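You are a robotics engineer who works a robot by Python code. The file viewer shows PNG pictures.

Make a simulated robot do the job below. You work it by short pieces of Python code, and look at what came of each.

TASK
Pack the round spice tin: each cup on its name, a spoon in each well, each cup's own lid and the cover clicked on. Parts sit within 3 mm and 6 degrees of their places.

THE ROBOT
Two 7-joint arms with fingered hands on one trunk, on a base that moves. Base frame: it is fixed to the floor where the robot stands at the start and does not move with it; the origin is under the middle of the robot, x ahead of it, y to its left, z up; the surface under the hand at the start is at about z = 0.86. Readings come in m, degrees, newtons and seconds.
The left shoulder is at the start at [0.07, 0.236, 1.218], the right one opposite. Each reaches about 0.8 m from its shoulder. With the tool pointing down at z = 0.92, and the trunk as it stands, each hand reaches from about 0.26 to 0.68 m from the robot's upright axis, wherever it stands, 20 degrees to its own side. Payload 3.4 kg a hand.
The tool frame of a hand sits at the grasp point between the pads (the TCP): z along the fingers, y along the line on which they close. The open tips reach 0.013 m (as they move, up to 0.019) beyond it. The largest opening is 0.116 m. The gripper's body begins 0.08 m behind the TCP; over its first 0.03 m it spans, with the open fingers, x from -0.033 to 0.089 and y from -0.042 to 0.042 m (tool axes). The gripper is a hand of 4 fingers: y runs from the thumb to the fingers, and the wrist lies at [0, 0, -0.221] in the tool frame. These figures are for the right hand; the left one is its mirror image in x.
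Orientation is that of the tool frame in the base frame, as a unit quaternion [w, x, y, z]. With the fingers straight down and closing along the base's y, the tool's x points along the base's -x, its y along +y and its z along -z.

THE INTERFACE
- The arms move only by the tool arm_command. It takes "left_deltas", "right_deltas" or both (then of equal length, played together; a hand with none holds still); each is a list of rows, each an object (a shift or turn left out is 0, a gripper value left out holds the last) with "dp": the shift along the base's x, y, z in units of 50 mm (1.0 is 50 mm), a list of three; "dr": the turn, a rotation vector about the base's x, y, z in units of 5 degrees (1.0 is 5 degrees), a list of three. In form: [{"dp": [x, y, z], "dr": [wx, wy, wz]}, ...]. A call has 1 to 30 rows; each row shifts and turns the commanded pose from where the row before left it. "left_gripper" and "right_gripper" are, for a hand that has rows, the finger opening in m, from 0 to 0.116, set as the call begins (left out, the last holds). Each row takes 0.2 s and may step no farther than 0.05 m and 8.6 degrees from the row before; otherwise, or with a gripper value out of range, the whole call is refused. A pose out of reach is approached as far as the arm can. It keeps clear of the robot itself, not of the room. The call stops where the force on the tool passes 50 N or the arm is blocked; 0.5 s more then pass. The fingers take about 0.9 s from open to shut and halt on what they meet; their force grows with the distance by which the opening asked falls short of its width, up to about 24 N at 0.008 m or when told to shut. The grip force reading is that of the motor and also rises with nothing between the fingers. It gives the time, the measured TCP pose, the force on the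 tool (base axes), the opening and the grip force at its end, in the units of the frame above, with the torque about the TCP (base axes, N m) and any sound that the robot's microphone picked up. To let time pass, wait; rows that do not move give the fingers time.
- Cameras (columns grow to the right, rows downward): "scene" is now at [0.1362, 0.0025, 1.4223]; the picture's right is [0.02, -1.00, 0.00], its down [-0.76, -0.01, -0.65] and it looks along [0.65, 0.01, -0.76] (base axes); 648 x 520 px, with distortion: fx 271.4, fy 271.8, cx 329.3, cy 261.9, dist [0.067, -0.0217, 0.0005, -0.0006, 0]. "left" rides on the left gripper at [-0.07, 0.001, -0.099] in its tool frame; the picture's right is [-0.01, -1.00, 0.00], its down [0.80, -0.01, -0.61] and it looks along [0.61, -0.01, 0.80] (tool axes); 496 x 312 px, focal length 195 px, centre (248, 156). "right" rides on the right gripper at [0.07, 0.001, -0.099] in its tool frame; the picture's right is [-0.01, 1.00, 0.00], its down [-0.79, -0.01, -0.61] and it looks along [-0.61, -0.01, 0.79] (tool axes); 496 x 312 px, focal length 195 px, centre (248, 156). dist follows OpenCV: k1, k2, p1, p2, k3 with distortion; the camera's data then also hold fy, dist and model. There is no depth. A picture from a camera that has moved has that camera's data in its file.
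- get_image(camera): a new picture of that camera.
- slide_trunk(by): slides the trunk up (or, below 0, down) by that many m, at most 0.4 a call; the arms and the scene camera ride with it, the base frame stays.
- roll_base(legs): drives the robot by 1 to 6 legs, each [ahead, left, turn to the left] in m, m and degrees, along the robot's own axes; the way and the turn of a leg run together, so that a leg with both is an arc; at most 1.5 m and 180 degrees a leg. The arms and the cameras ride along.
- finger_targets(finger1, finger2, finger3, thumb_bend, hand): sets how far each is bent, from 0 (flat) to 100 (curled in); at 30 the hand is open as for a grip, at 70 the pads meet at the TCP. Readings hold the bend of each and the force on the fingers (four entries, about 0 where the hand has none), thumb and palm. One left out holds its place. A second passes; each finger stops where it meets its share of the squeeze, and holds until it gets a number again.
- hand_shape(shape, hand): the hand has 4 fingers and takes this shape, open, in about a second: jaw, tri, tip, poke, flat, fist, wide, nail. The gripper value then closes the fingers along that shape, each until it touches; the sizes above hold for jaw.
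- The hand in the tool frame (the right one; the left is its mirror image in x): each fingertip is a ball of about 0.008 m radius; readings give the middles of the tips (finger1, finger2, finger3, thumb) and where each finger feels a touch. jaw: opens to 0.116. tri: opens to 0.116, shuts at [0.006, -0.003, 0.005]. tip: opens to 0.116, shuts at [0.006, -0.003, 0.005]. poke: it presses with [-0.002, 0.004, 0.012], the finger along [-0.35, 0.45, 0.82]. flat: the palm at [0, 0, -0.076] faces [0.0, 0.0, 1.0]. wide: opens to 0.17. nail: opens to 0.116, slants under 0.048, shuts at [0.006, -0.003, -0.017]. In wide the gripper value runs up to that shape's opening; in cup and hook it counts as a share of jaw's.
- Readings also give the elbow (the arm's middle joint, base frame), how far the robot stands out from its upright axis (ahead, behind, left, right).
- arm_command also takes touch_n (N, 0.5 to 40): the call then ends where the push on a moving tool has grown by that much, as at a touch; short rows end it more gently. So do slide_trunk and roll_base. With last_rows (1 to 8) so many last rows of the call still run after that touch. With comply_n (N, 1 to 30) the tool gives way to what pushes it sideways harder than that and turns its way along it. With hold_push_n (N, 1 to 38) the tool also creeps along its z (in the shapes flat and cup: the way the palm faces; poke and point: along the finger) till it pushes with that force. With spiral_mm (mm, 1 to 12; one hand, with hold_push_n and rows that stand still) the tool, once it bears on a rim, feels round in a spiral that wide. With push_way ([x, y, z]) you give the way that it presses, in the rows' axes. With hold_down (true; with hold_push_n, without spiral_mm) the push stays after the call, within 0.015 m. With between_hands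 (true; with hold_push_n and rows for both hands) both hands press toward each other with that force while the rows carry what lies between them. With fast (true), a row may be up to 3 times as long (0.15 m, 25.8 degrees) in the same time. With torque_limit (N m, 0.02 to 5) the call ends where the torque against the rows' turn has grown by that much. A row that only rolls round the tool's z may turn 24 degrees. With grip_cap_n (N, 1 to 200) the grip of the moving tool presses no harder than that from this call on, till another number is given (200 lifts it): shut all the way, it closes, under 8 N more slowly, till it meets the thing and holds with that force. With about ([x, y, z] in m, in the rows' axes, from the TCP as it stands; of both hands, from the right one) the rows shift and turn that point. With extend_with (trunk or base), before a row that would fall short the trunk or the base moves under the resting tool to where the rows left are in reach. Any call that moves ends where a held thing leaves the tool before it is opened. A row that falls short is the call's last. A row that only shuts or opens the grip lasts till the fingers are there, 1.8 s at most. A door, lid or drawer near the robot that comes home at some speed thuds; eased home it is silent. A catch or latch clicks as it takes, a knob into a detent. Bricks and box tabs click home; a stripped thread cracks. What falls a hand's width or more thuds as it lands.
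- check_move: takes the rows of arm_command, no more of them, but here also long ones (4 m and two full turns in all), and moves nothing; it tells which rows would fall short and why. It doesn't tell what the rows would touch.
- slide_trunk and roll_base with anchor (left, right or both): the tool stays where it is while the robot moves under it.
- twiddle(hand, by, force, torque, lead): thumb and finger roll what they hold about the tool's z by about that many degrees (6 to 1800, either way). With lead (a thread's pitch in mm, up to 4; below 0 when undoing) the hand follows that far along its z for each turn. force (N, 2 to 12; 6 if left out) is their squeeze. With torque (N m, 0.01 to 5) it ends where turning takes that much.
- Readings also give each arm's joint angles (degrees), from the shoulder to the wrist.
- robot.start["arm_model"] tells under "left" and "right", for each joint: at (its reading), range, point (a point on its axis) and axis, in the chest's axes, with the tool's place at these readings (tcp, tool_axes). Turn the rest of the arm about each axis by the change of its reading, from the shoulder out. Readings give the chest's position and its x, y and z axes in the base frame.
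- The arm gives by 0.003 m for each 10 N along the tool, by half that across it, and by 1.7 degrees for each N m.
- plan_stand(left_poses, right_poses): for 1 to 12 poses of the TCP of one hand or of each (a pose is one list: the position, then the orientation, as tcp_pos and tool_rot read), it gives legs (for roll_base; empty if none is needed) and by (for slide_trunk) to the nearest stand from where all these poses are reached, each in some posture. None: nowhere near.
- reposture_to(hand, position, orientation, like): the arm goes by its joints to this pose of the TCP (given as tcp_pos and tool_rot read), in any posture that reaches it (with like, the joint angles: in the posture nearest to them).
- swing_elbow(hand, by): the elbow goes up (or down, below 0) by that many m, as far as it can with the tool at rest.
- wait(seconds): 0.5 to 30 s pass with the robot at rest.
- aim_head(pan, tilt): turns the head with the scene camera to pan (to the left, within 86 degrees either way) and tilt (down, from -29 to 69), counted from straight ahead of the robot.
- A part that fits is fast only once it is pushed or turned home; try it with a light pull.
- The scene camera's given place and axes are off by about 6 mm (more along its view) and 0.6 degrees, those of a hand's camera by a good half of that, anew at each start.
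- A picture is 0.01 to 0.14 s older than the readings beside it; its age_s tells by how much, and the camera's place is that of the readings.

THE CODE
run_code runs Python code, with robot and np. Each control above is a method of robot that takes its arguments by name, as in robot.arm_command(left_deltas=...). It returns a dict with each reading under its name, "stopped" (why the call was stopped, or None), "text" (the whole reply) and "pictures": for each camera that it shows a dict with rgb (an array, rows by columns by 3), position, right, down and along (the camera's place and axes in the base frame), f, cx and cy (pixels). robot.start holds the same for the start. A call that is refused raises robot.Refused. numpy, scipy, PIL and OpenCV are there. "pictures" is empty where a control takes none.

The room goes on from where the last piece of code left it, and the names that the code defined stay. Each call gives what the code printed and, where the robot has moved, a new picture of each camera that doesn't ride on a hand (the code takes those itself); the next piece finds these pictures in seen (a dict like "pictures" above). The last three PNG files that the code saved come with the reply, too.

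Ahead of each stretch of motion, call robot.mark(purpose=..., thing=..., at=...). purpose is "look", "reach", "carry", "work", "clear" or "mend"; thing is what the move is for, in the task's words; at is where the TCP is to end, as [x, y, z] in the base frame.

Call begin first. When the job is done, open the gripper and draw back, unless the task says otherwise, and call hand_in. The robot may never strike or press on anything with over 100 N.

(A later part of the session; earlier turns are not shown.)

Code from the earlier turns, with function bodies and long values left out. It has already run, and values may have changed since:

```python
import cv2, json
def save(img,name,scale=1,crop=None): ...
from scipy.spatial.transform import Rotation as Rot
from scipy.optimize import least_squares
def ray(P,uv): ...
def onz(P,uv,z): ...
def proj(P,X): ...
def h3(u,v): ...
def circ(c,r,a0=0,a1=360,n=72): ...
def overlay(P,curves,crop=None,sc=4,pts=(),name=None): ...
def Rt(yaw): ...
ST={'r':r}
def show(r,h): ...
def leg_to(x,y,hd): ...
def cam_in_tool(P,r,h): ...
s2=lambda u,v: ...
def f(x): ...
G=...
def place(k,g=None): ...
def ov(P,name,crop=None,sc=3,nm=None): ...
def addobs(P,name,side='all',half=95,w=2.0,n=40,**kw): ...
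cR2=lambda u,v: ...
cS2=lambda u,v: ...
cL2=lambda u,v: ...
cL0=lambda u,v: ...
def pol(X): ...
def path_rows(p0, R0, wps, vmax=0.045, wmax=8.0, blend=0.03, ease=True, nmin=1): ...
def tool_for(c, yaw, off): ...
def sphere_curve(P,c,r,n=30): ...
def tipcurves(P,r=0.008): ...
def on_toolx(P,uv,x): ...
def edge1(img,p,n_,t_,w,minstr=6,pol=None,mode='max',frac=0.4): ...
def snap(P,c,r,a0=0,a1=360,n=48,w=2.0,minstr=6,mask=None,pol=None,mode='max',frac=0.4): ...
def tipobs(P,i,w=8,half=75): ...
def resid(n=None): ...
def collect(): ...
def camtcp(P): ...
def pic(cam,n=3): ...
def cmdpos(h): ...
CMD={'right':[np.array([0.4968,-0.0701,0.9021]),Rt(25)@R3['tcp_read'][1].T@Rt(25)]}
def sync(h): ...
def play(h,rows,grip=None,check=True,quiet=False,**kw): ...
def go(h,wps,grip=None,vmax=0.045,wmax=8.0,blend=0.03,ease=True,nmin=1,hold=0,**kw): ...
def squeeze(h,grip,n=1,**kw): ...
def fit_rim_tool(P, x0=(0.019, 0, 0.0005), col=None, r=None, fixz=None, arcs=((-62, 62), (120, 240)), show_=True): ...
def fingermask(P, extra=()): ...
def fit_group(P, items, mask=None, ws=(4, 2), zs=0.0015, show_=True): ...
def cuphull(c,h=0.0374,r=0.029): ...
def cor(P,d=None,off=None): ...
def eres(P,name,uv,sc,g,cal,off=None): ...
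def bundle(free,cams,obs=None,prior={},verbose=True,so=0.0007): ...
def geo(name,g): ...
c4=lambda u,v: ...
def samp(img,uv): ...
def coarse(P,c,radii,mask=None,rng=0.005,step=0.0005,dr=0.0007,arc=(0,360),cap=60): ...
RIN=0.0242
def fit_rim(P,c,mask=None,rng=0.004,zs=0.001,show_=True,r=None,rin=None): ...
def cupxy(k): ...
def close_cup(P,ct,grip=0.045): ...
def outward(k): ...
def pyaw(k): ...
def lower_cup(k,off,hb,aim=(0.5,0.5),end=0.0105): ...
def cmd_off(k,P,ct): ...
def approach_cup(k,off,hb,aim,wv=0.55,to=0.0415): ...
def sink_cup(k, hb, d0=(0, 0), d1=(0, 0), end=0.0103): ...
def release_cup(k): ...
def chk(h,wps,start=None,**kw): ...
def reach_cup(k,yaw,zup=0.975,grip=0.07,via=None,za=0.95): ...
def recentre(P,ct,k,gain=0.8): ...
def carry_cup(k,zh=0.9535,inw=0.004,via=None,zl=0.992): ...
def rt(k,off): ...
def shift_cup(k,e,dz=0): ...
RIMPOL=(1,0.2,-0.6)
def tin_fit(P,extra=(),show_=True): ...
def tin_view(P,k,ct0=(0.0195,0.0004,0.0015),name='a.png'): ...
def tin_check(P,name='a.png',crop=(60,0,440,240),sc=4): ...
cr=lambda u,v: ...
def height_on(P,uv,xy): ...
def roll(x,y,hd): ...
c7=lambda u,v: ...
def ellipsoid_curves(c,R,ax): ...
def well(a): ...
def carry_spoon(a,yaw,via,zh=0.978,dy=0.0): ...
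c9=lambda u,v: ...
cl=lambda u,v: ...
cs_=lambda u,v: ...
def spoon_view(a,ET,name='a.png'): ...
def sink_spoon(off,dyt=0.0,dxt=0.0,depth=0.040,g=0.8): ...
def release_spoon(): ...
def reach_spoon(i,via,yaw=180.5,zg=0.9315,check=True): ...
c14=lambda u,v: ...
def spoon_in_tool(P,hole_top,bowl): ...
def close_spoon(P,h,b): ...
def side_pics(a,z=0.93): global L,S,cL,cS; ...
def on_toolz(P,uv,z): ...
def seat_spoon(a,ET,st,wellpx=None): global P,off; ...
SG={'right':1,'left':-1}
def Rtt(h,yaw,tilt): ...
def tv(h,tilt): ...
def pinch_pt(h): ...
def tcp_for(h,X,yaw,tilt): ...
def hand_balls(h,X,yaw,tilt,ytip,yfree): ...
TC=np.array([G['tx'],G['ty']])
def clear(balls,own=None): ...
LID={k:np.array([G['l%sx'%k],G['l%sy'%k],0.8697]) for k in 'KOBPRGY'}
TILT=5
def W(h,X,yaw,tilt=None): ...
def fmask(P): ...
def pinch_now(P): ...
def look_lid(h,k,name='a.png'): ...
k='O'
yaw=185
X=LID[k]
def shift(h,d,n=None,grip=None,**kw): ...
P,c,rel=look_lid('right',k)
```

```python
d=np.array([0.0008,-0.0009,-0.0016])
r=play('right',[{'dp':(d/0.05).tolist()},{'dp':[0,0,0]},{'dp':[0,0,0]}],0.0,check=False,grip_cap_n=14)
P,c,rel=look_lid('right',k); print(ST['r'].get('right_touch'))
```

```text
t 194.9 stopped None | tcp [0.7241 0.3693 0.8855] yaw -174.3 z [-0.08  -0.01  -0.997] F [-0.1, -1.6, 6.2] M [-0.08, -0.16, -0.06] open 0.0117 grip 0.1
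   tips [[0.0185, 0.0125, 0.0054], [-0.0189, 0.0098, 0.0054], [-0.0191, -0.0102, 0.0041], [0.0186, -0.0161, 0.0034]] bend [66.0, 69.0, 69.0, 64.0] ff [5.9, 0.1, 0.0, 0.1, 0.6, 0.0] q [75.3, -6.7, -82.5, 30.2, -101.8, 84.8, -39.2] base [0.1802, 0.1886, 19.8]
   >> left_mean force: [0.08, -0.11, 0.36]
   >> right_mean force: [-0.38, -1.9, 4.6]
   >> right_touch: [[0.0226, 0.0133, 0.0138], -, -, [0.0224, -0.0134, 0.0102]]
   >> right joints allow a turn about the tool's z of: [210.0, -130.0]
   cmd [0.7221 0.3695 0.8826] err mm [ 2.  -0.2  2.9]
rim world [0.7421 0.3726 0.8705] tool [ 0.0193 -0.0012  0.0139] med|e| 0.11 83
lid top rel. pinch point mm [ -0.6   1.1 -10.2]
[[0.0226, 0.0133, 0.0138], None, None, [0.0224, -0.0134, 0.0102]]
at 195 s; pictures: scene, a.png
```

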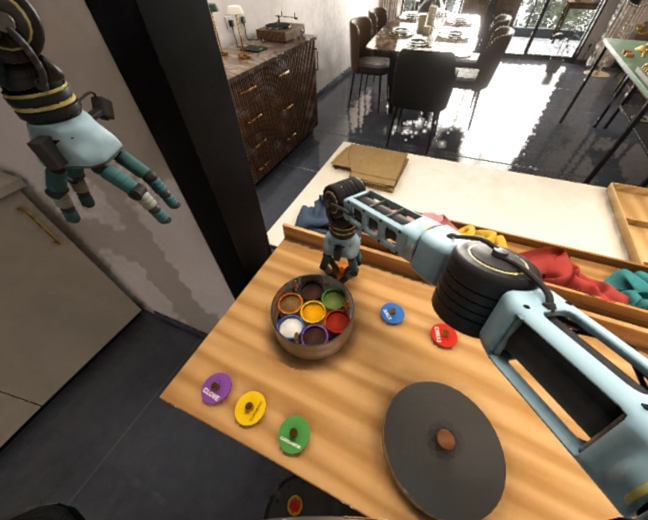

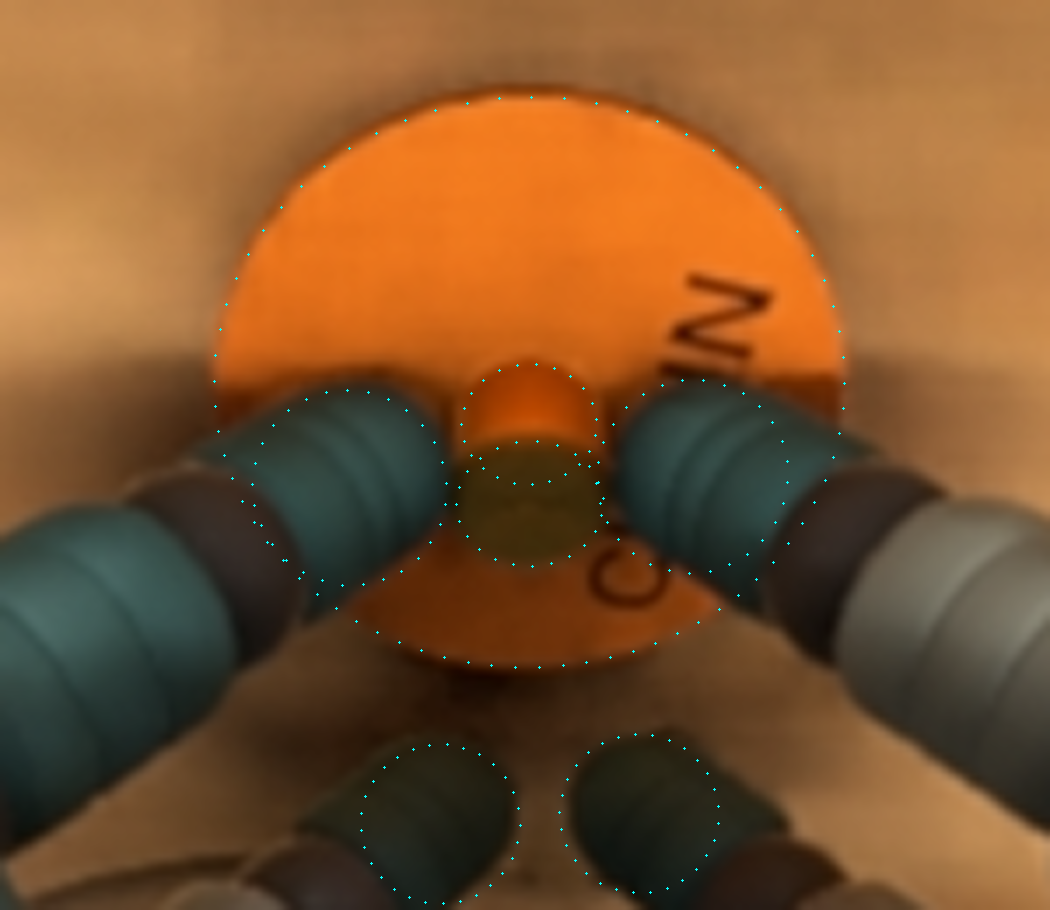

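```python
r=play('right',[{'dp':[0,0,0.0022/0.05]},{'dp':[0,0,0]},{'dp':[0,0,0]}],0.0,check=False,grip_cap_n=14)
P,c,rel=look_lid('right',k); print(ST['r'].get('right_touch'))
```

```text
t 196.0 stopped None | tcp [0.7212 0.3695 0.8852] yaw -174.1 z [-0.084 -0.006 -0.996] F [0.1, -0.8, 0.7] M [-0.02, 0.0, -0.01] open 0.0069 grip 14.2
   tips [[0.0194, 0.0088, 0.0051], [-0.0194, 0.0057, 0.0053], [-0.0195, -0.0059, 0.0051], [0.0191, -0.0154, 0.0033]] bend [70.0, 71.0, 71.0, 64.0] ff [13.8, 0.0, 0.1, 0.1, 13.9, 0.1] q [75.3, -6.1, -82.5, 31.6, -101.7, 85.0, -38.7] base [0.1802, 0.1886, 19.8]
   >> left_mean force: [0.11, -0.23, 0.31]
   >> right_mean force: [0.06, -0.14, 1.3]
   >> right_touch: [[0.0195, 0.0037, 0.0052], -, -, [0.0191, -0.0099, 0.0043]]
   >> right joints allow a turn about the tool's z of: [210.0, -130.0]
   cmd [0.7221 0.3695 0.8848] err mm [-0.9 -0.   0.4]
rim world [0.74   0.3753 0.8711] tool [ 0.0194 -0.0034  0.0135] med|e| 0.27 81
lid top rel. pinch point mm [-0.7  3.4 -9.8]
[[0.0195, 0.0037, 0.0052], None, None, [0.0191, -0.0099, 0.0043]]
at 196 s; pictures: scene, a.png
```

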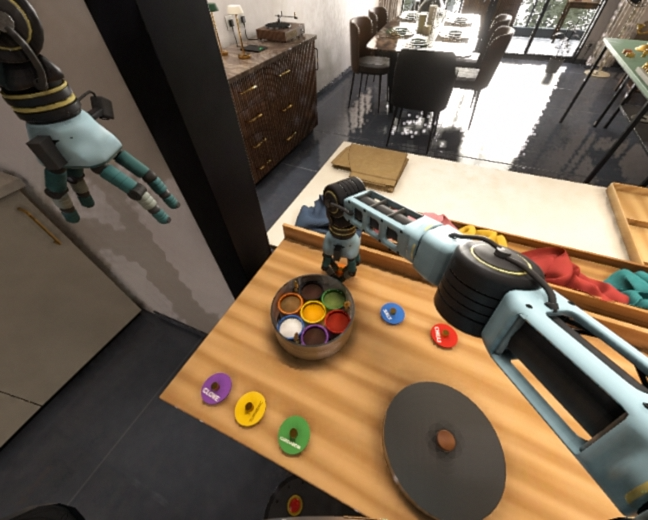

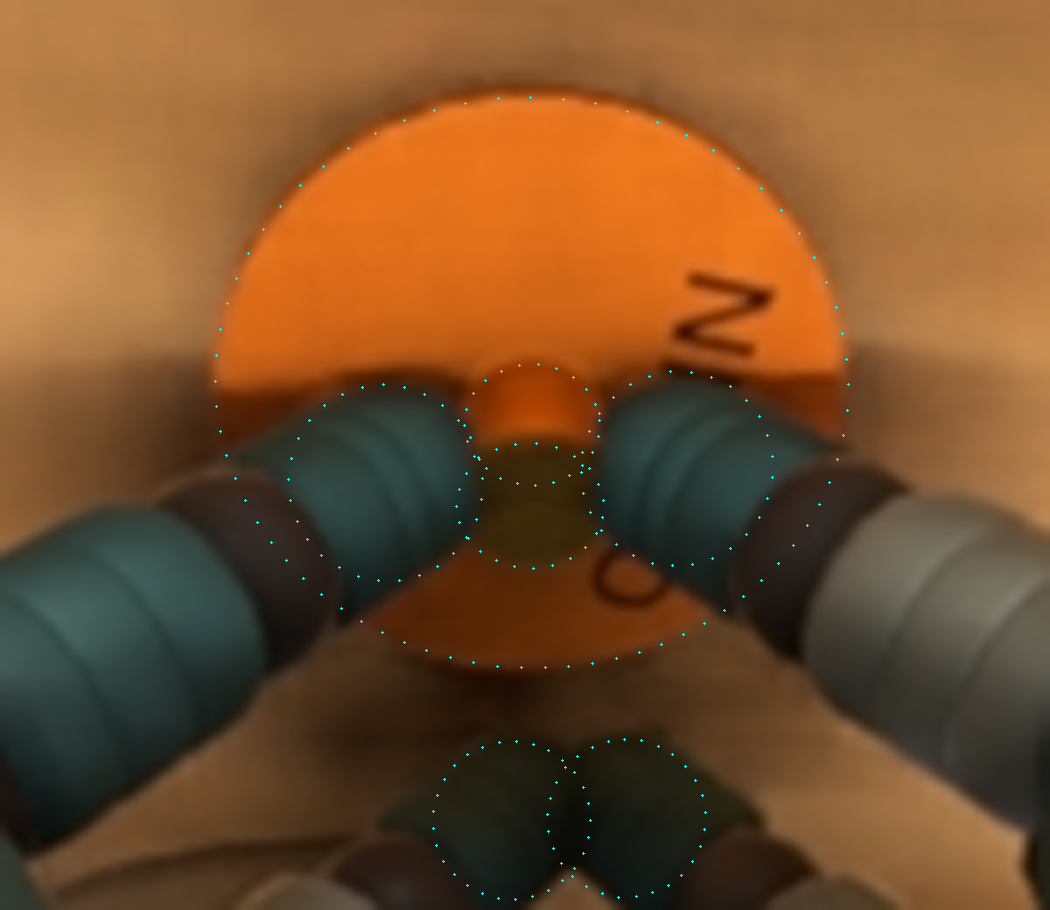

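```python
GAM={'K':52.2+1,'O':62.2-1,'B':172.2+1,'P':182.2-1,'R':292.2+1,'G':302.2-1}
COFF={'Y':(0.8,1.5),'P':(-1.5,0),'R':(1,0.5),'G':(-1,1.5),'K':(0,0.3),'B':(-1,-0.5),'O':(-0.3,0)}
ZRIM=0.9057
def cup_xy(k): return place(k)+np.array(COFF[k])/1000
def WL(h,Xlid,yaw,tilt=None):
    # waypoint that puts the held lid's top centre (HELD, tool frame) at Xlid
    tilt=TILT if tilt is None else tilt
    return (np.array(Xlid)-Rtt(h,yaw,tilt)@HELD[h],yaw,tv(h,tilt))
def fit_lid3d(P,c,mask,r=None,show_=True):
    r=r or G['rl']; Q=cor(P); c=fit_rim(P,c,mask,rng=0.003,zs=0.002,r=r,rin=0,show_=False)
    uv,sc=snap(P,c,r,0,360,160,1.8,mask=mask,minstr=5); D=ray(Q,uv); o=Q['position']
    def f(x):
        n=np.r_[x[3:5],1]; n/=np.linalg.norm(n); t=((x[:3]-o)@n)/(D@n); X=o+D*t[:,None]
        return np.r_[(np.linalg.norm(X-x[:3],axis=1)-r)*sc,x[3:5]/0.1]
    s=least_squares(f,np.r_[c,0,0],loss='soft_l1',f_scale=0.3,x_scale=[0.001]*3+[0.02]*2)
    p,R=P['tcp']
    if show_: print('lid3d',s.x[:3],'tool',R.T@(s.x[:3]-p),'tilt deg (normal x,y)',np.degrees(s.x[3:]).round(1),'med|e| %.2f'%np.median(abs(s.fun)),len(uv))
    return s.x[:3],np.r_[s.x[3:],1]
c,n=fit_lid3d(P,c,fmask(P))
p,R=P['tcp']; HELD={'right':R.T@(c-p)}
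def inward(k,m): 
    u=TC-place(k); return u/np.linalg.norm(u)*m if k!='Y' else np.zeros(2)
yaw2=GAM['O']+180; xy=cup_xy('O')+inward('O',0.005)
robot.mark(purpose='carry',thing='cumin lid',at=list(WL('right',np.r_[cup_xy('O'),0.909],yaw2)[0]))
here=CMD['right'][0]+CMD['right'][1]@HELD['right']
r=go('right',[WL('right',np.r_[here[:2],0.965],yaw),WL('right',np.r_[xy,0.965],yaw2),WL('right',np.r_[xy,0.920],yaw2)],blend=0.025,vmax=0.035)
P=pic('right',4); save(P['rgb'],'a.png',5,(130,20,370,240))
```

```text
lid3d [0.7398 0.3753 0.8706] tool [ 0.0193 -0.0035  0.014 ] tilt deg (normal x,y) [ 1.2 -2.5] med|e| 0.10 108
t 199.5 stopped None | tcp [0.5798 0.4181 0.9367] yaw -118.3 z [-0.04  -0.073 -0.997] F [-0.6, 0.3, -0.5] M [0.02, -0.01, 0.0] open 0.007 grip 13.8
   tips [[0.0194, 0.0088, 0.0051], [-0.0194, 0.0057, 0.0053], [-0.0195, -0.0059, 0.0051], [0.0191, -0.0154, 0.0033]] bend [70.0, 71.0, 71.0, 64.0] ff [13.4, 0.0, 0.1, 0.0, 13.5, 0.0] q [77.7, -5.3, -85.6, 65.2, -101.4, 93.8, -61.9] base [0.1802, 0.1886, 19.8]
   >> right_touch: [[0.0182, 0.0028, 0.0039], -, -, [0.0186, -0.0099, 0.0048]]
   >> right joints allow a turn about the tool's z of: [240.0, -110.0]
   cmd [0.5808 0.4189 0.9356] err mm [-1.  -0.8  1.1]
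at 200 s; pictures: scene, a.png
```

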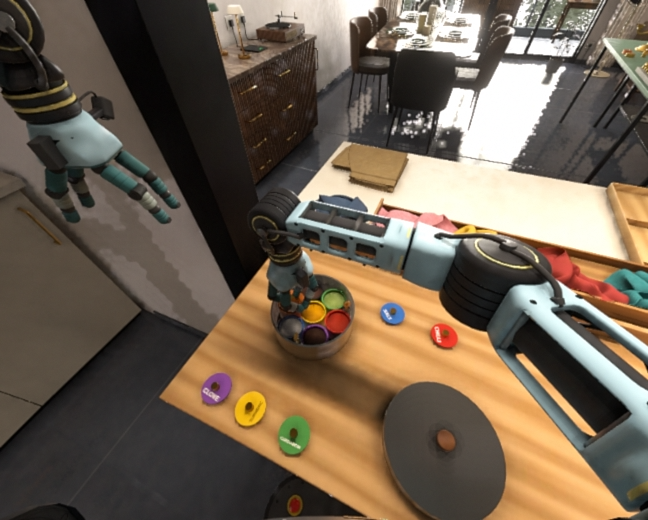

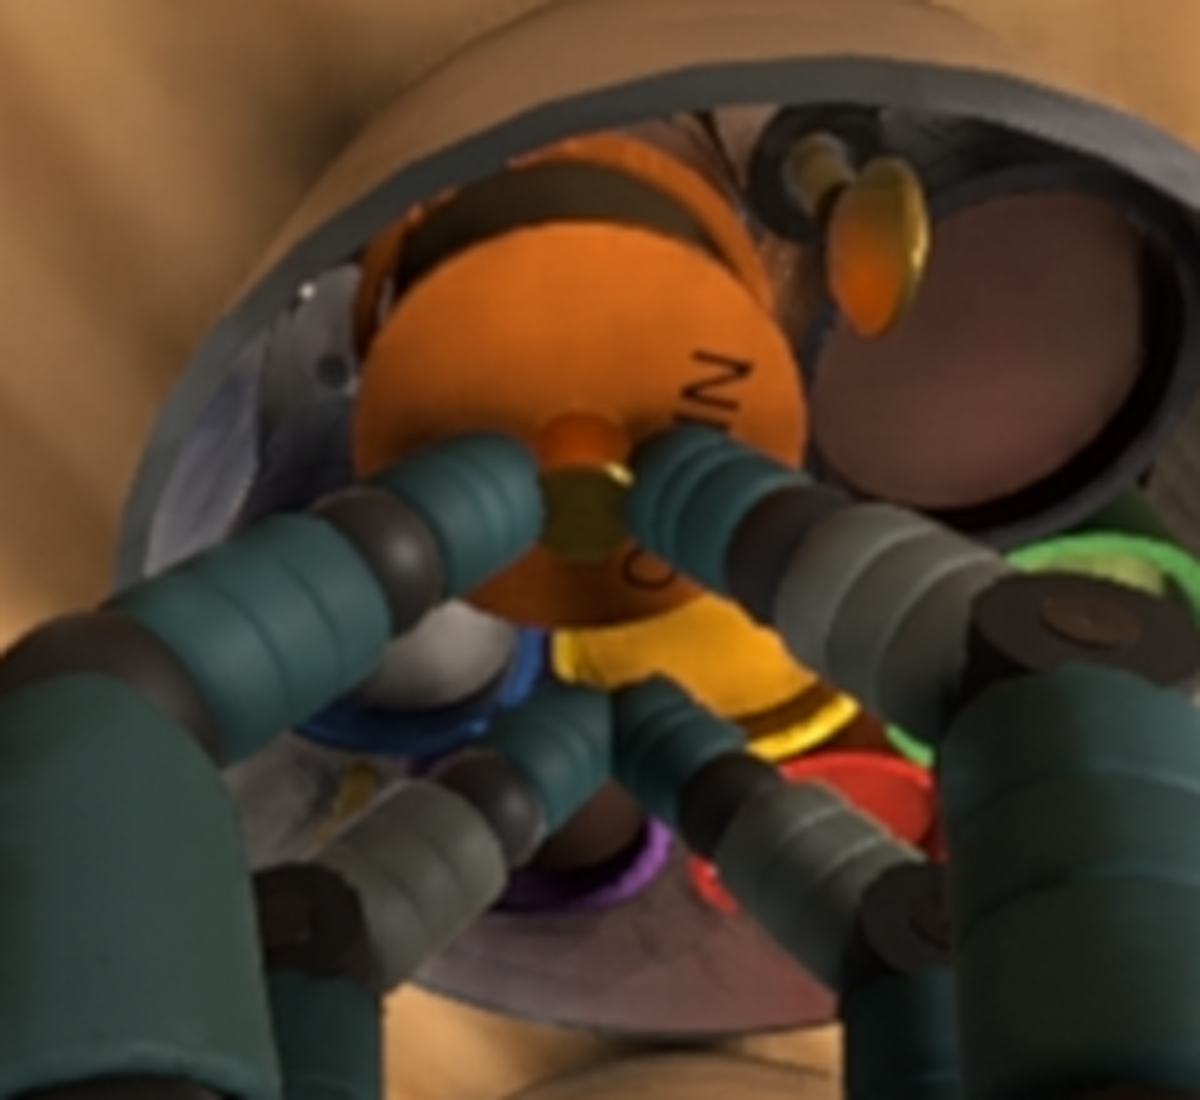

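```python
print(RIN,RIMPOL)
def hull_mask(P,X,grow=2):
    H,Wd=P['rgb'].shape[:2]; m=np.zeros((H,Wd),np.uint8)
    cv2.fillConvexPoly(m,cv2.convexHull(proj(cor(P),X).round().astype(np.int32)),1)
    return cv2.dilate(m,np.ones((2*grow+1,2*grow+1),np.uint8)) if grow else m
def measure(h,k,P=None,name='a.png',cupfit=True):
    P=P or pic(h,4); p,R=P['tcp']; m=fmask(P); Q=cor(P)
    d=fit_group(P,[(*geo('rim',G),{'n':240,'mask':m,'pol':RIMPOL})],ws=(7,3,1.5),show_=True)
    inside=hull_mask(P,circ(np.array([G['tx'],G['ty'],G['zr']])+d,0.0850,n=120),0)
    c,n=fit_lid3d(P,p+R@HELD[h],m|(1-inside))
    cup=np.r_[cup_xy(k),ZRIM]+d; cur=[circ(geo('rim',G)[0]+d,G['rr'],n=200),circ(c,G['rl']),circ(c+0.013*n,0.006,n=20)]
    if cupfit:
        m2=m|(1-inside)|hull_mask(P,circ(c,G['rl']),2)
        try:
            uv,sc=snap(P,cup,RIN,0,360,200,2.5,mask=m2,minstr=4); X=onz(Q,uv,cup[2])[:,:2]
            s=least_squares(lambda x:np.r_[(np.linalg.norm(X-x,axis=1)-RIN)*sc,(x-cup[:2])/0.001*0.3],cup[:2],loss='soft_l1',f_scale=0.3,x_scale=0.001)
            print('cup fit vs prior mm',((s.x-cup[:2])*1000).round(1),'n',len(uv),'med|e| %.2f'%np.median(abs(s.fun))); cupf=np.r_[s.x,cup[2]]
        except Exception as e: print('cupfit failed',e); cupf=cup
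    else: cupf=cup
    cur+=[circ(cupf,RIN),circ(cupf,G['rC'])]
    overlay(Q,cur,(150,20,350,190),6,name=name)
    print('cup prior - lid mm',((cup-c)*1000).round(1),' cup fit - lid mm',((cupf-c)*1000).round(1))
    return P,c,n,cup,cupf
P,c,n,cup,cupf=measure('right','O',P)
```

```text
0.0242 (1, 0.2, -0.6)
shift mm [1.93 1.36 0.16] [(127, 0.01, 0.16)]
lid3d [0.5882 0.4369 0.9221] tool [ 0.0197 -0.0034  0.0133] tilt deg (normal x,y) [ 1.5 -1.6] med|e| 0.10 106
cup fit vs prior mm [0.4 0.3] n 47 med|e| 0.27
cup prior - lid mm [  0.4   5.7 -16.3]  cup fit - lid mm [  0.8   6.  -16.3]
at 200 s; pictures: a.png
```

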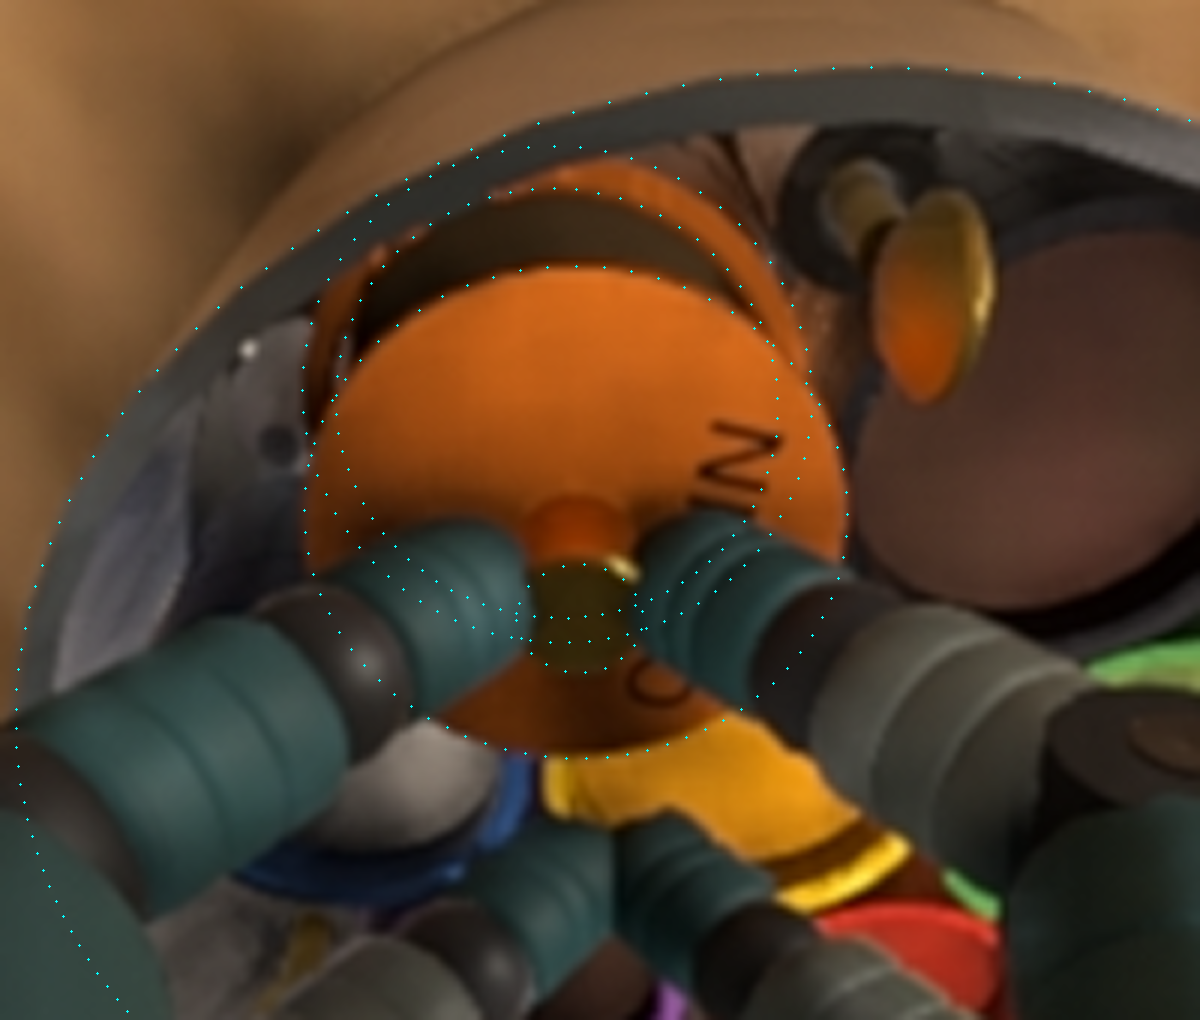

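```python
e=cupf-c
r=shift('right',[e[0]*0.9,e[1]*0.9,e[2]+0.0085],2)
P,c,n,cup,cupf=measure('right','O')
```

```text
t 200.4 stopped None | tcp [0.5817 0.4253 0.9275] yaw -118.3 z [-0.04  -0.073 -0.997] F [-0.1, -0.1, 0.2] M [0.01, 0.01, -0.02] open 0.007 grip 13.5
   tips [[0.0194, 0.0088, 0.0051], [-0.0194, 0.0057, 0.0053], [-0.0195, -0.0059, 0.0051], [0.0191, -0.0154, 0.0033]] bend [70.0, 71.0, 71.0, 64.0] ff [13.3, 0.0, 0.0, 0.0, 13.6, 0.1] q [77.1, -6.8, -86.2, 62.2, -101.8, 92.8, -63.2] base [0.1802, 0.1886, 19.8]
   >> right_touch: [[0.0177, 0.0034, 0.0034], -, -, [0.0191, -0.0098, 0.0043]]
   >> right joints allow a turn about the tool's z of: [240.0, -100.0]
   cmd [0.5816 0.4243 0.9279] err mm [ 0.1  1.  -0.4]
shift mm [-0.8   1.46  1.14] [(134, 0.04, 0.22)]
lid3d [0.5869 0.4422 0.9138] tool [ 0.0197 -0.0035  0.0134] tilt deg (normal x,y) [ 1. -1.] med|e| 0.12 69
cupfit failed OpenCV(4.12.0) /io/opencv/modules/calib3d/src/undistort.dispatch.cpp:347: error: (-215:Assertion failed) CV_IS_MAT(_src) && CV_IS_MAT(_dst) && (_src->rows == 1 || _src->cols == 1) && (_dst->rows == 1 || _dst->cols == 1) && _src->cols + _src->rows - 1 == _dst->rows + _dst->cols - 1 && (CV_MAT_TYPE(_src->type) == CV_32FC2 || CV_MAT_TYPE(_src->type) == CV_64FC2) && (CV_MAT_TYPE(_dst->type) == CV_32FC2 || CV_MAT_TYPE(_dst->type) == CV_64FC2) in function 'cvUndistortPointsInternal'

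cup prior - lid mm [-1.   0.6 -7. ]  cup fit - lid mm [-1.   0.6 -7. ]
at 200 s; pictures: scene, a.png
```

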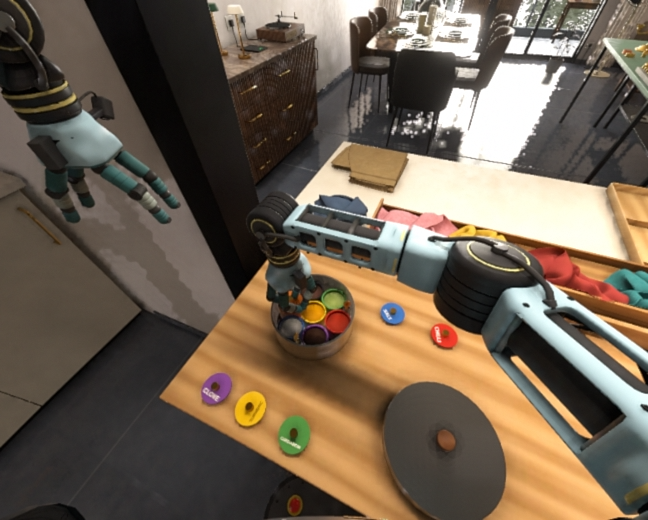

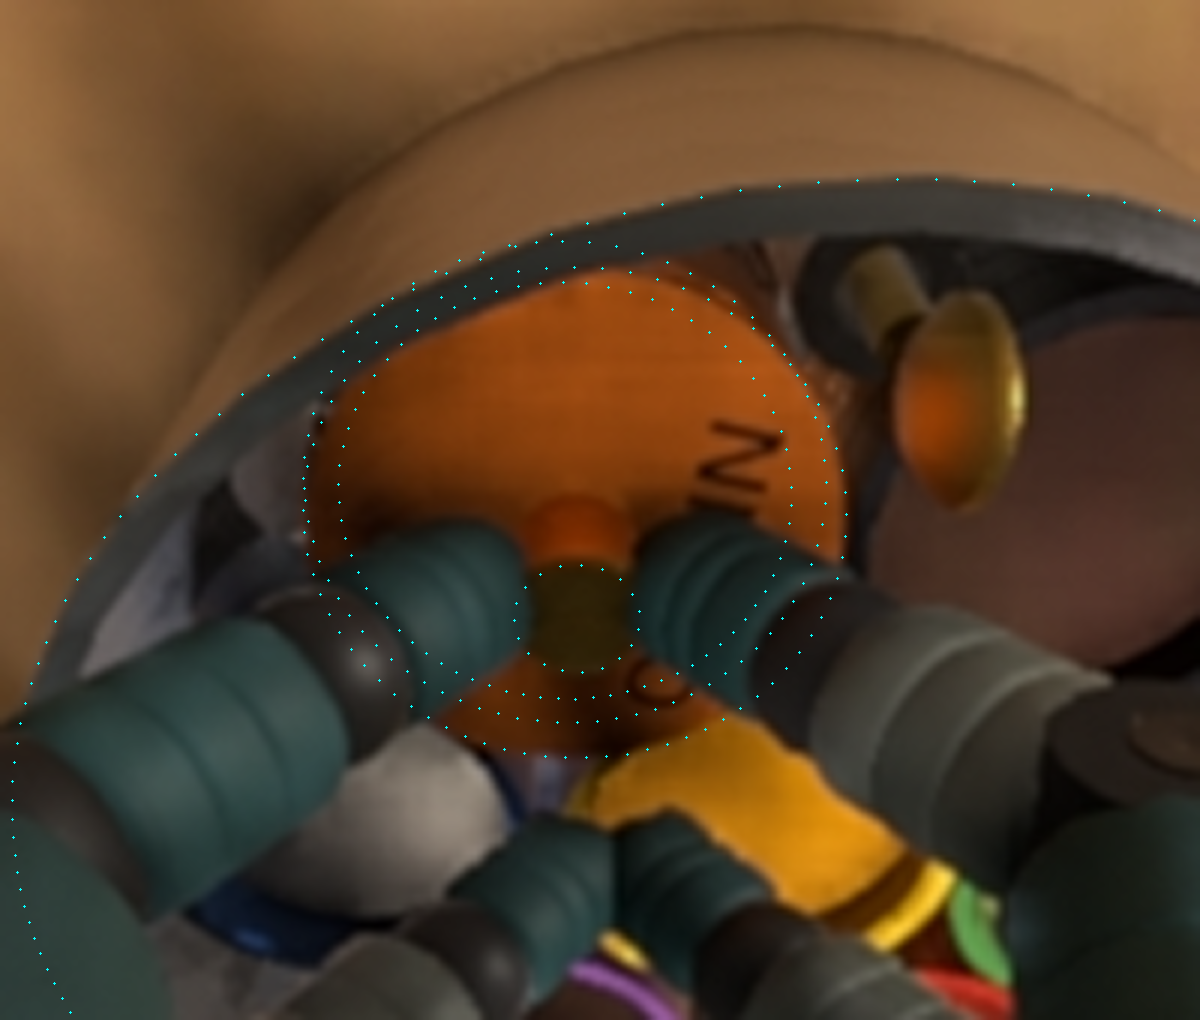

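```python
robot.mark(purpose='work',thing='cumin lid',at=list(CMD['right'][0]+[0,0,-0.005]))
rows=[{'dp':[-0.0005/0.05,0.0007/0.05,-0.001/0.05]}]+[{'dp':[0,0,-0.0015/0.05]}]*7
r=play('right',rows,check=False,touch_n=15)
P,c,n,cup,cupf=measure('right','O',cupfit=False)
```

```text
resync [-0.0002  0.0003  0.0001]
t 202.4 stopped None | tcp [0.5816 0.427  0.9224] yaw -118.4 z [-0.028 -0.063 -0.998] F [0.0, -1.9, 13.2] M [0.17, -0.26, -0.03] open 0.0077 grip 13.7
   tips [[0.0189, 0.0079, 0.0043], [-0.0194, 0.0057, 0.0053], [-0.0195, -0.0059, 0.0051], [0.0191, -0.0154, 0.0033]] bend [70.0, 71.0, 71.0, 64.0] ff [23.5, 0.1, 0.0, 0.1, 17.6, 0.0] q [76.7, -7.1, -86.7, 61.8, -102.5, 91.7, -63.1] base [0.1802, 0.1886, 19.8]
   >> right_touch: [[0.0209, 0.005, 0.0074], -, -, [0.0185, -0.0106, 0.005]]
   >> right joints allow a turn about the tool's z of: [240.0, -100.0]
   >> heard: snap
   cmd [0.5808 0.4253 0.9164] err mm [0.8 1.7 6. ]
shift mm [-0.63  2.22  0.29] [(133, 0.05, 0.23)]
lid3d [0.5863 0.4439 0.9091] tool [ 0.0193 -0.0037  0.013 ] tilt deg (normal x,y) [ 1.1 -1. ] med|e| 0.13 65
cup prior - lid mm [-0.2 -0.4 -3.1]  cup fit - lid mm [-0.2 -0.4 -3.1]
at 202 s; pictures: scene, a.png
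```

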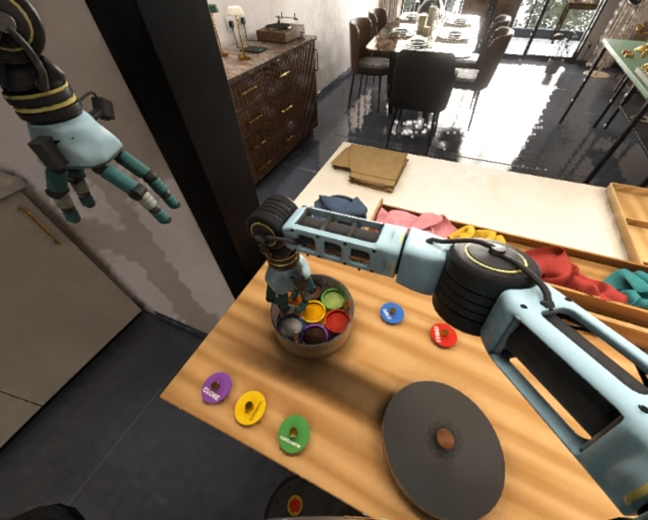

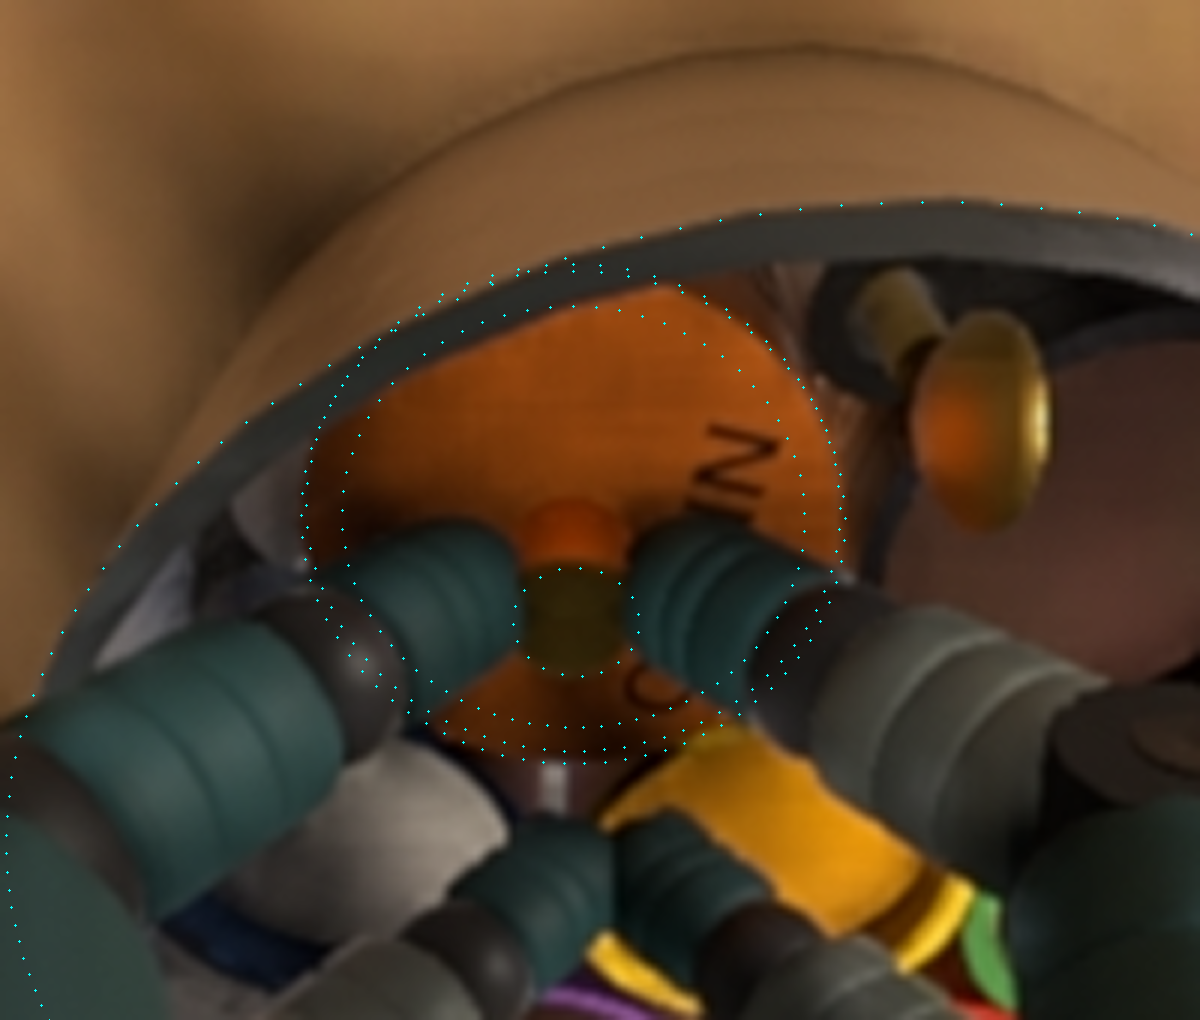

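```python
robot.mark(purpose='work',thing='cumin lid',at=list(CMD['right'][0]+[0,0,0.011]))
r=play('right',[{'dp':[0,0,0.0037/0.05]}]*3+[{'dp':[0,0,0]}]*4,check=False)
P,c,n,cup,cupf=measure('right','O',cupfit=False)
save(P['rgb'],'b.png',10,(190,45,310,160))
```

```text
t 203.9 stopped None | tcp [0.5807 0.4272 0.9264] yaw -118.4 z [-0.036 -0.073 -0.997] F [0.8, -1.0, -2.0] M [0.0, 0.02, -0.02] open 0.0076 grip 14.0
   tips [[0.0189, 0.0079, 0.0043], [-0.0194, 0.0057, 0.0053], [-0.0195, -0.0059, 0.0051], [0.0191, -0.0154, 0.0033]] bend [70.0, 71.0, 71.0, 64.0] ff [14.7, 0.1, 0.0, 0.0, 13.0, 0.0] q [77.1, -7.1, -86.4, 62.1, -101.8, 92.6, -62.9] base [0.1802, 0.1886, 19.8]
   >> left_mean force: [0.2, 0.24, -0.15]
   >> right_mean force: [0.3, -0.12, -0.88]
   >> right_touch: [[0.0198, 0.0037, 0.0045], -, -, [0.019, -0.0099, 0.0043]]
   >> right joints allow a turn about the tool's z of: [240.0, -100.0]
   cmd [0.5808 0.4253 0.9275] err mm [-0.1  1.9 -1.1]
shift mm [0.45 2.53 0.21] [(135, 0.04, 0.21)]
lid3d [0.5866 0.4444 0.9122] tool [ 0.0195 -0.0036  0.0134] tilt deg (normal x,y) [ 1.3 -1.2] med|e| 0.26 66
cup prior - lid mm [ 0.6 -0.6 -6.3]  cup fit - lid mm [ 0.6 -0.6 -6.3]
at 204 s; pictures: scene, a.png, b.png
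```

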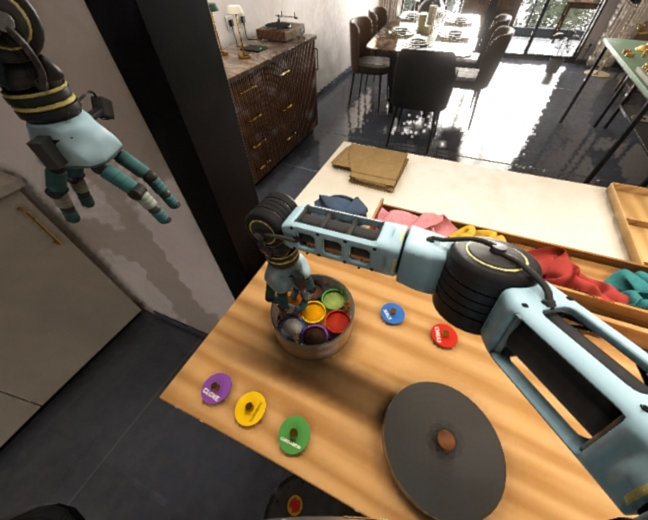

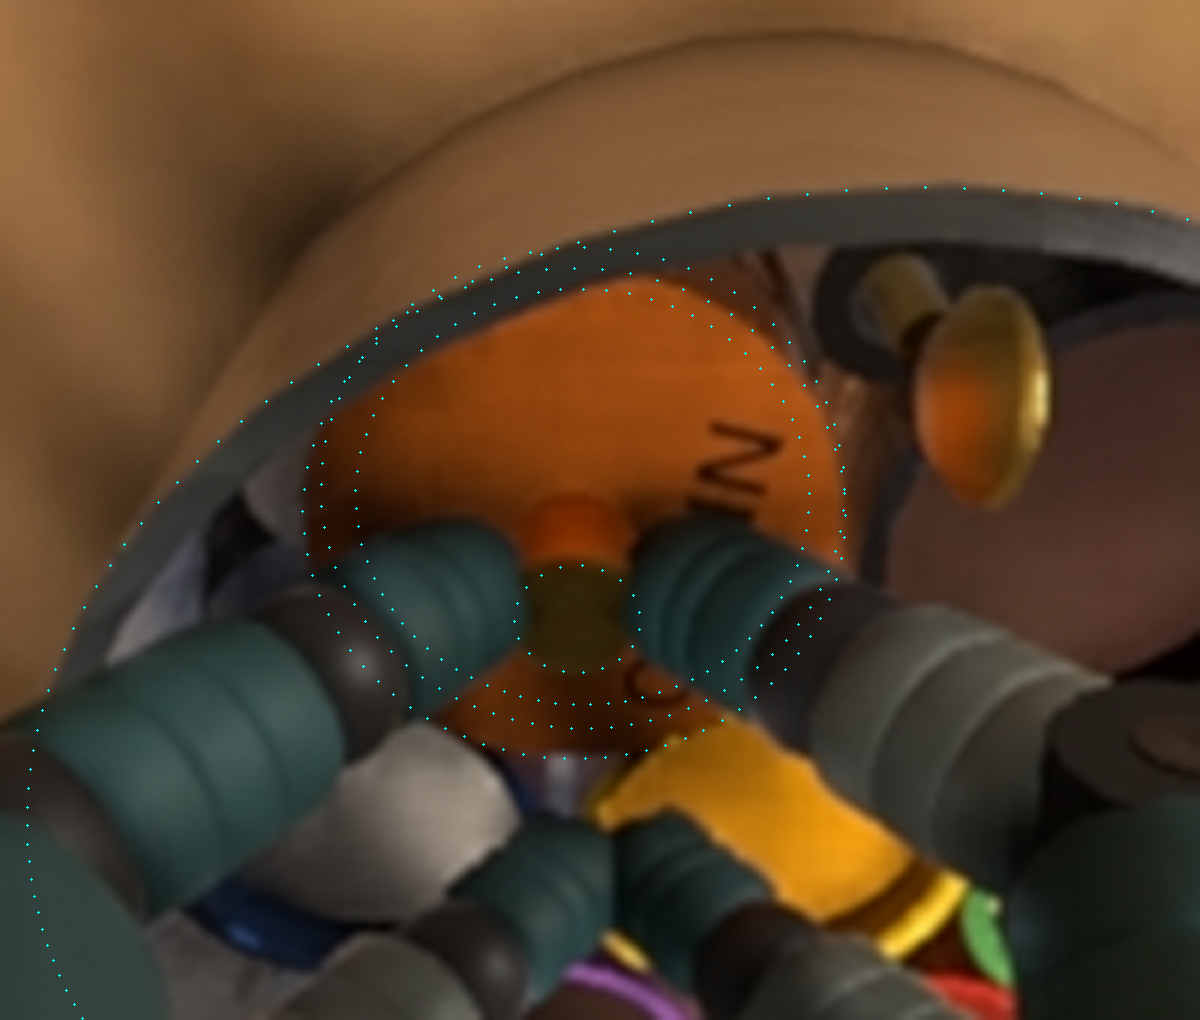

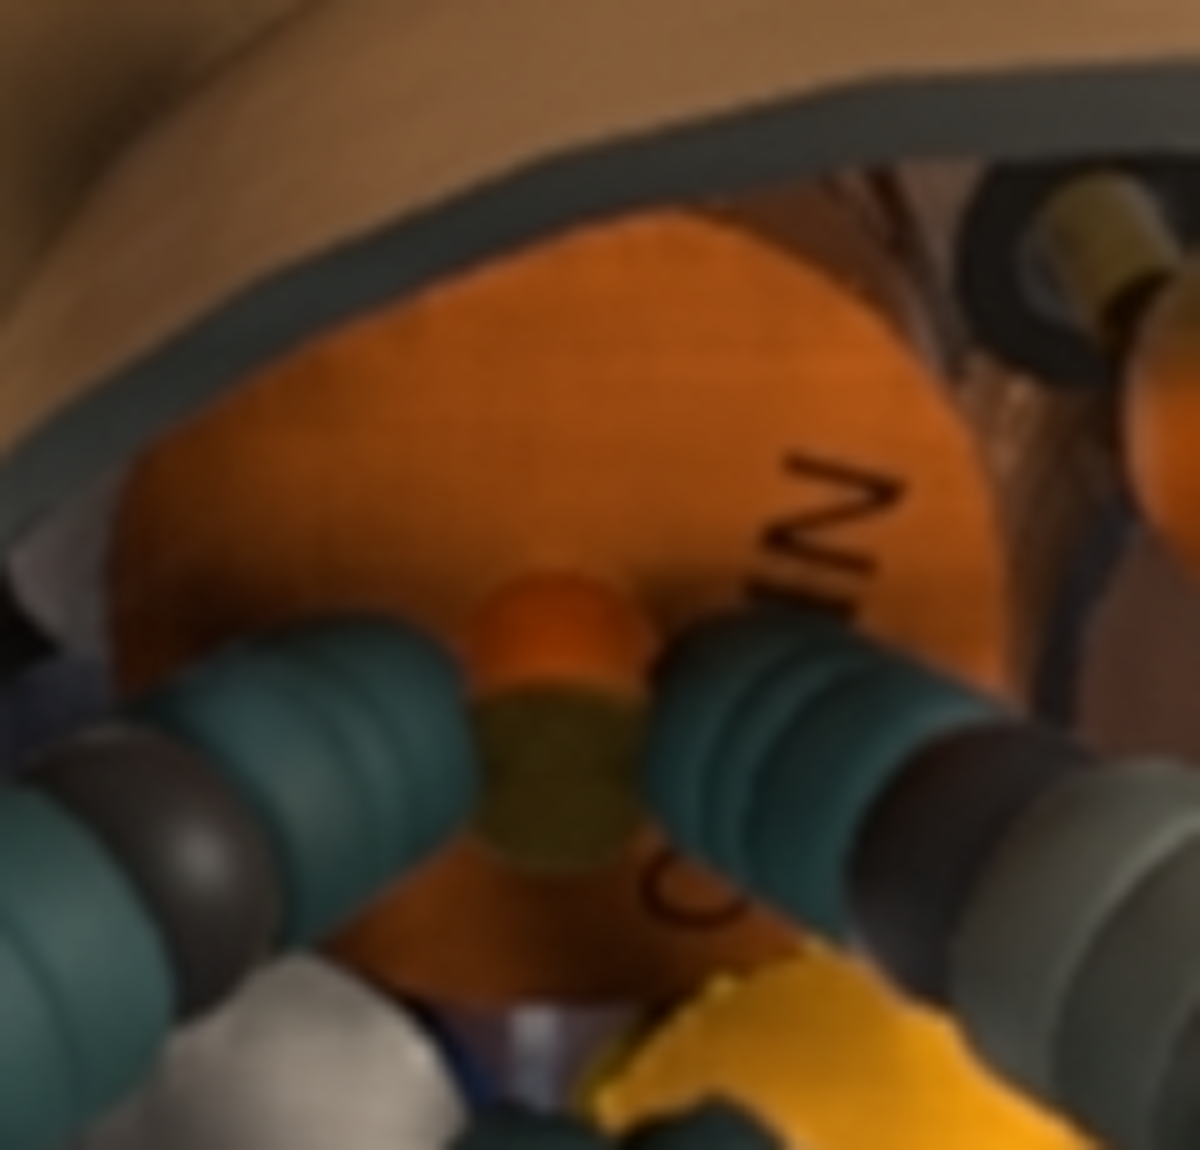

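```python
r=shift('right',[0,0,-0.0042],1)
def let_go(h,thing):
    p,R=CMD[h]; robot.mark(purpose='clear',thing=thing,at=[p[0],p[1],0.975])
    d=R@np.array([0,HELD[h][1]*0.6,0])
    return play(h,[{'dp':[0,0,0]},{'dp':(d/0.05).tolist()}],0.020,check=False)
r=let_go('right','cumin lid')
P=pic('right',3); save(P['rgb'],'b.png',6,(150,20,350,190))
```

```text
t 204.6 stopped None | tcp [0.5798 0.4244 0.9235] yaw -118.3 z [-0.036 -0.068 -0.997] F [0.4, 0.8, 1.1] M [0.03, -0.05, 0.04] open 0.0076 grip 13.7
   tips [[0.0189, 0.0079, 0.0043], [-0.0194, 0.0057, 0.0053], [-0.0195, -0.0059, 0.0051], [0.0191, -0.0154, 0.0033]] bend [70.0, 71.0, 71.0, 64.0] ff [16.1, 0.1, 0.2, 0.0, 13.5, 0.0] q [76.8, -7.0, -86.6, 62.0, -102.0, 92.2, -63.1] base [0.1802, 0.1886, 19.8]
   >> right_touch: [[0.0185, 0.0042, 0.006], -, -, [0.0186, -0.0095, 0.0034]]
   >> right joints allow a turn about the tool's z of: [240.0, -100.0]
   cmd [0.5808 0.4253 0.9233] err mm [-1.  -0.9  0.2]
t 206.3 stopped None | tcp [0.5789 0.4273 0.9221] yaw -118.3 z [-0.038 -0.069 -0.997] F [-0.2, -0.2, 0.1] M [0.05, -0.02, 0.03] open 0.0185 grip 0.1
   tips [[0.0183, 0.0106, 0.0021], [-0.0192, 0.0063, 0.0008], [-0.0196, -0.0064, -0.0006], [0.0192, -0.0147, 0.0028]] bend [70.0, 72.0, 72.0, 63.0] ff [4.9, 0.0, 0.0, 0.0, 4.9, 0.1] q [76.7, -7.4, -86.7, 61.8, -102.0, 92.1, -62.9] base [0.1802, 0.1886, 19.8]
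   >> right_touch: [[0.0179, 0.0039, 0.0023], -, -, [0.0187, -0.0098, 0.0033]]
   >> right joints allow a turn about the tool's z of: [240.0, -100.0]
   cmd [0.579  0.4263 0.9233] err mm [-0.1  1.  -1.2]
at 206 s; pictures: scene, b.png
```

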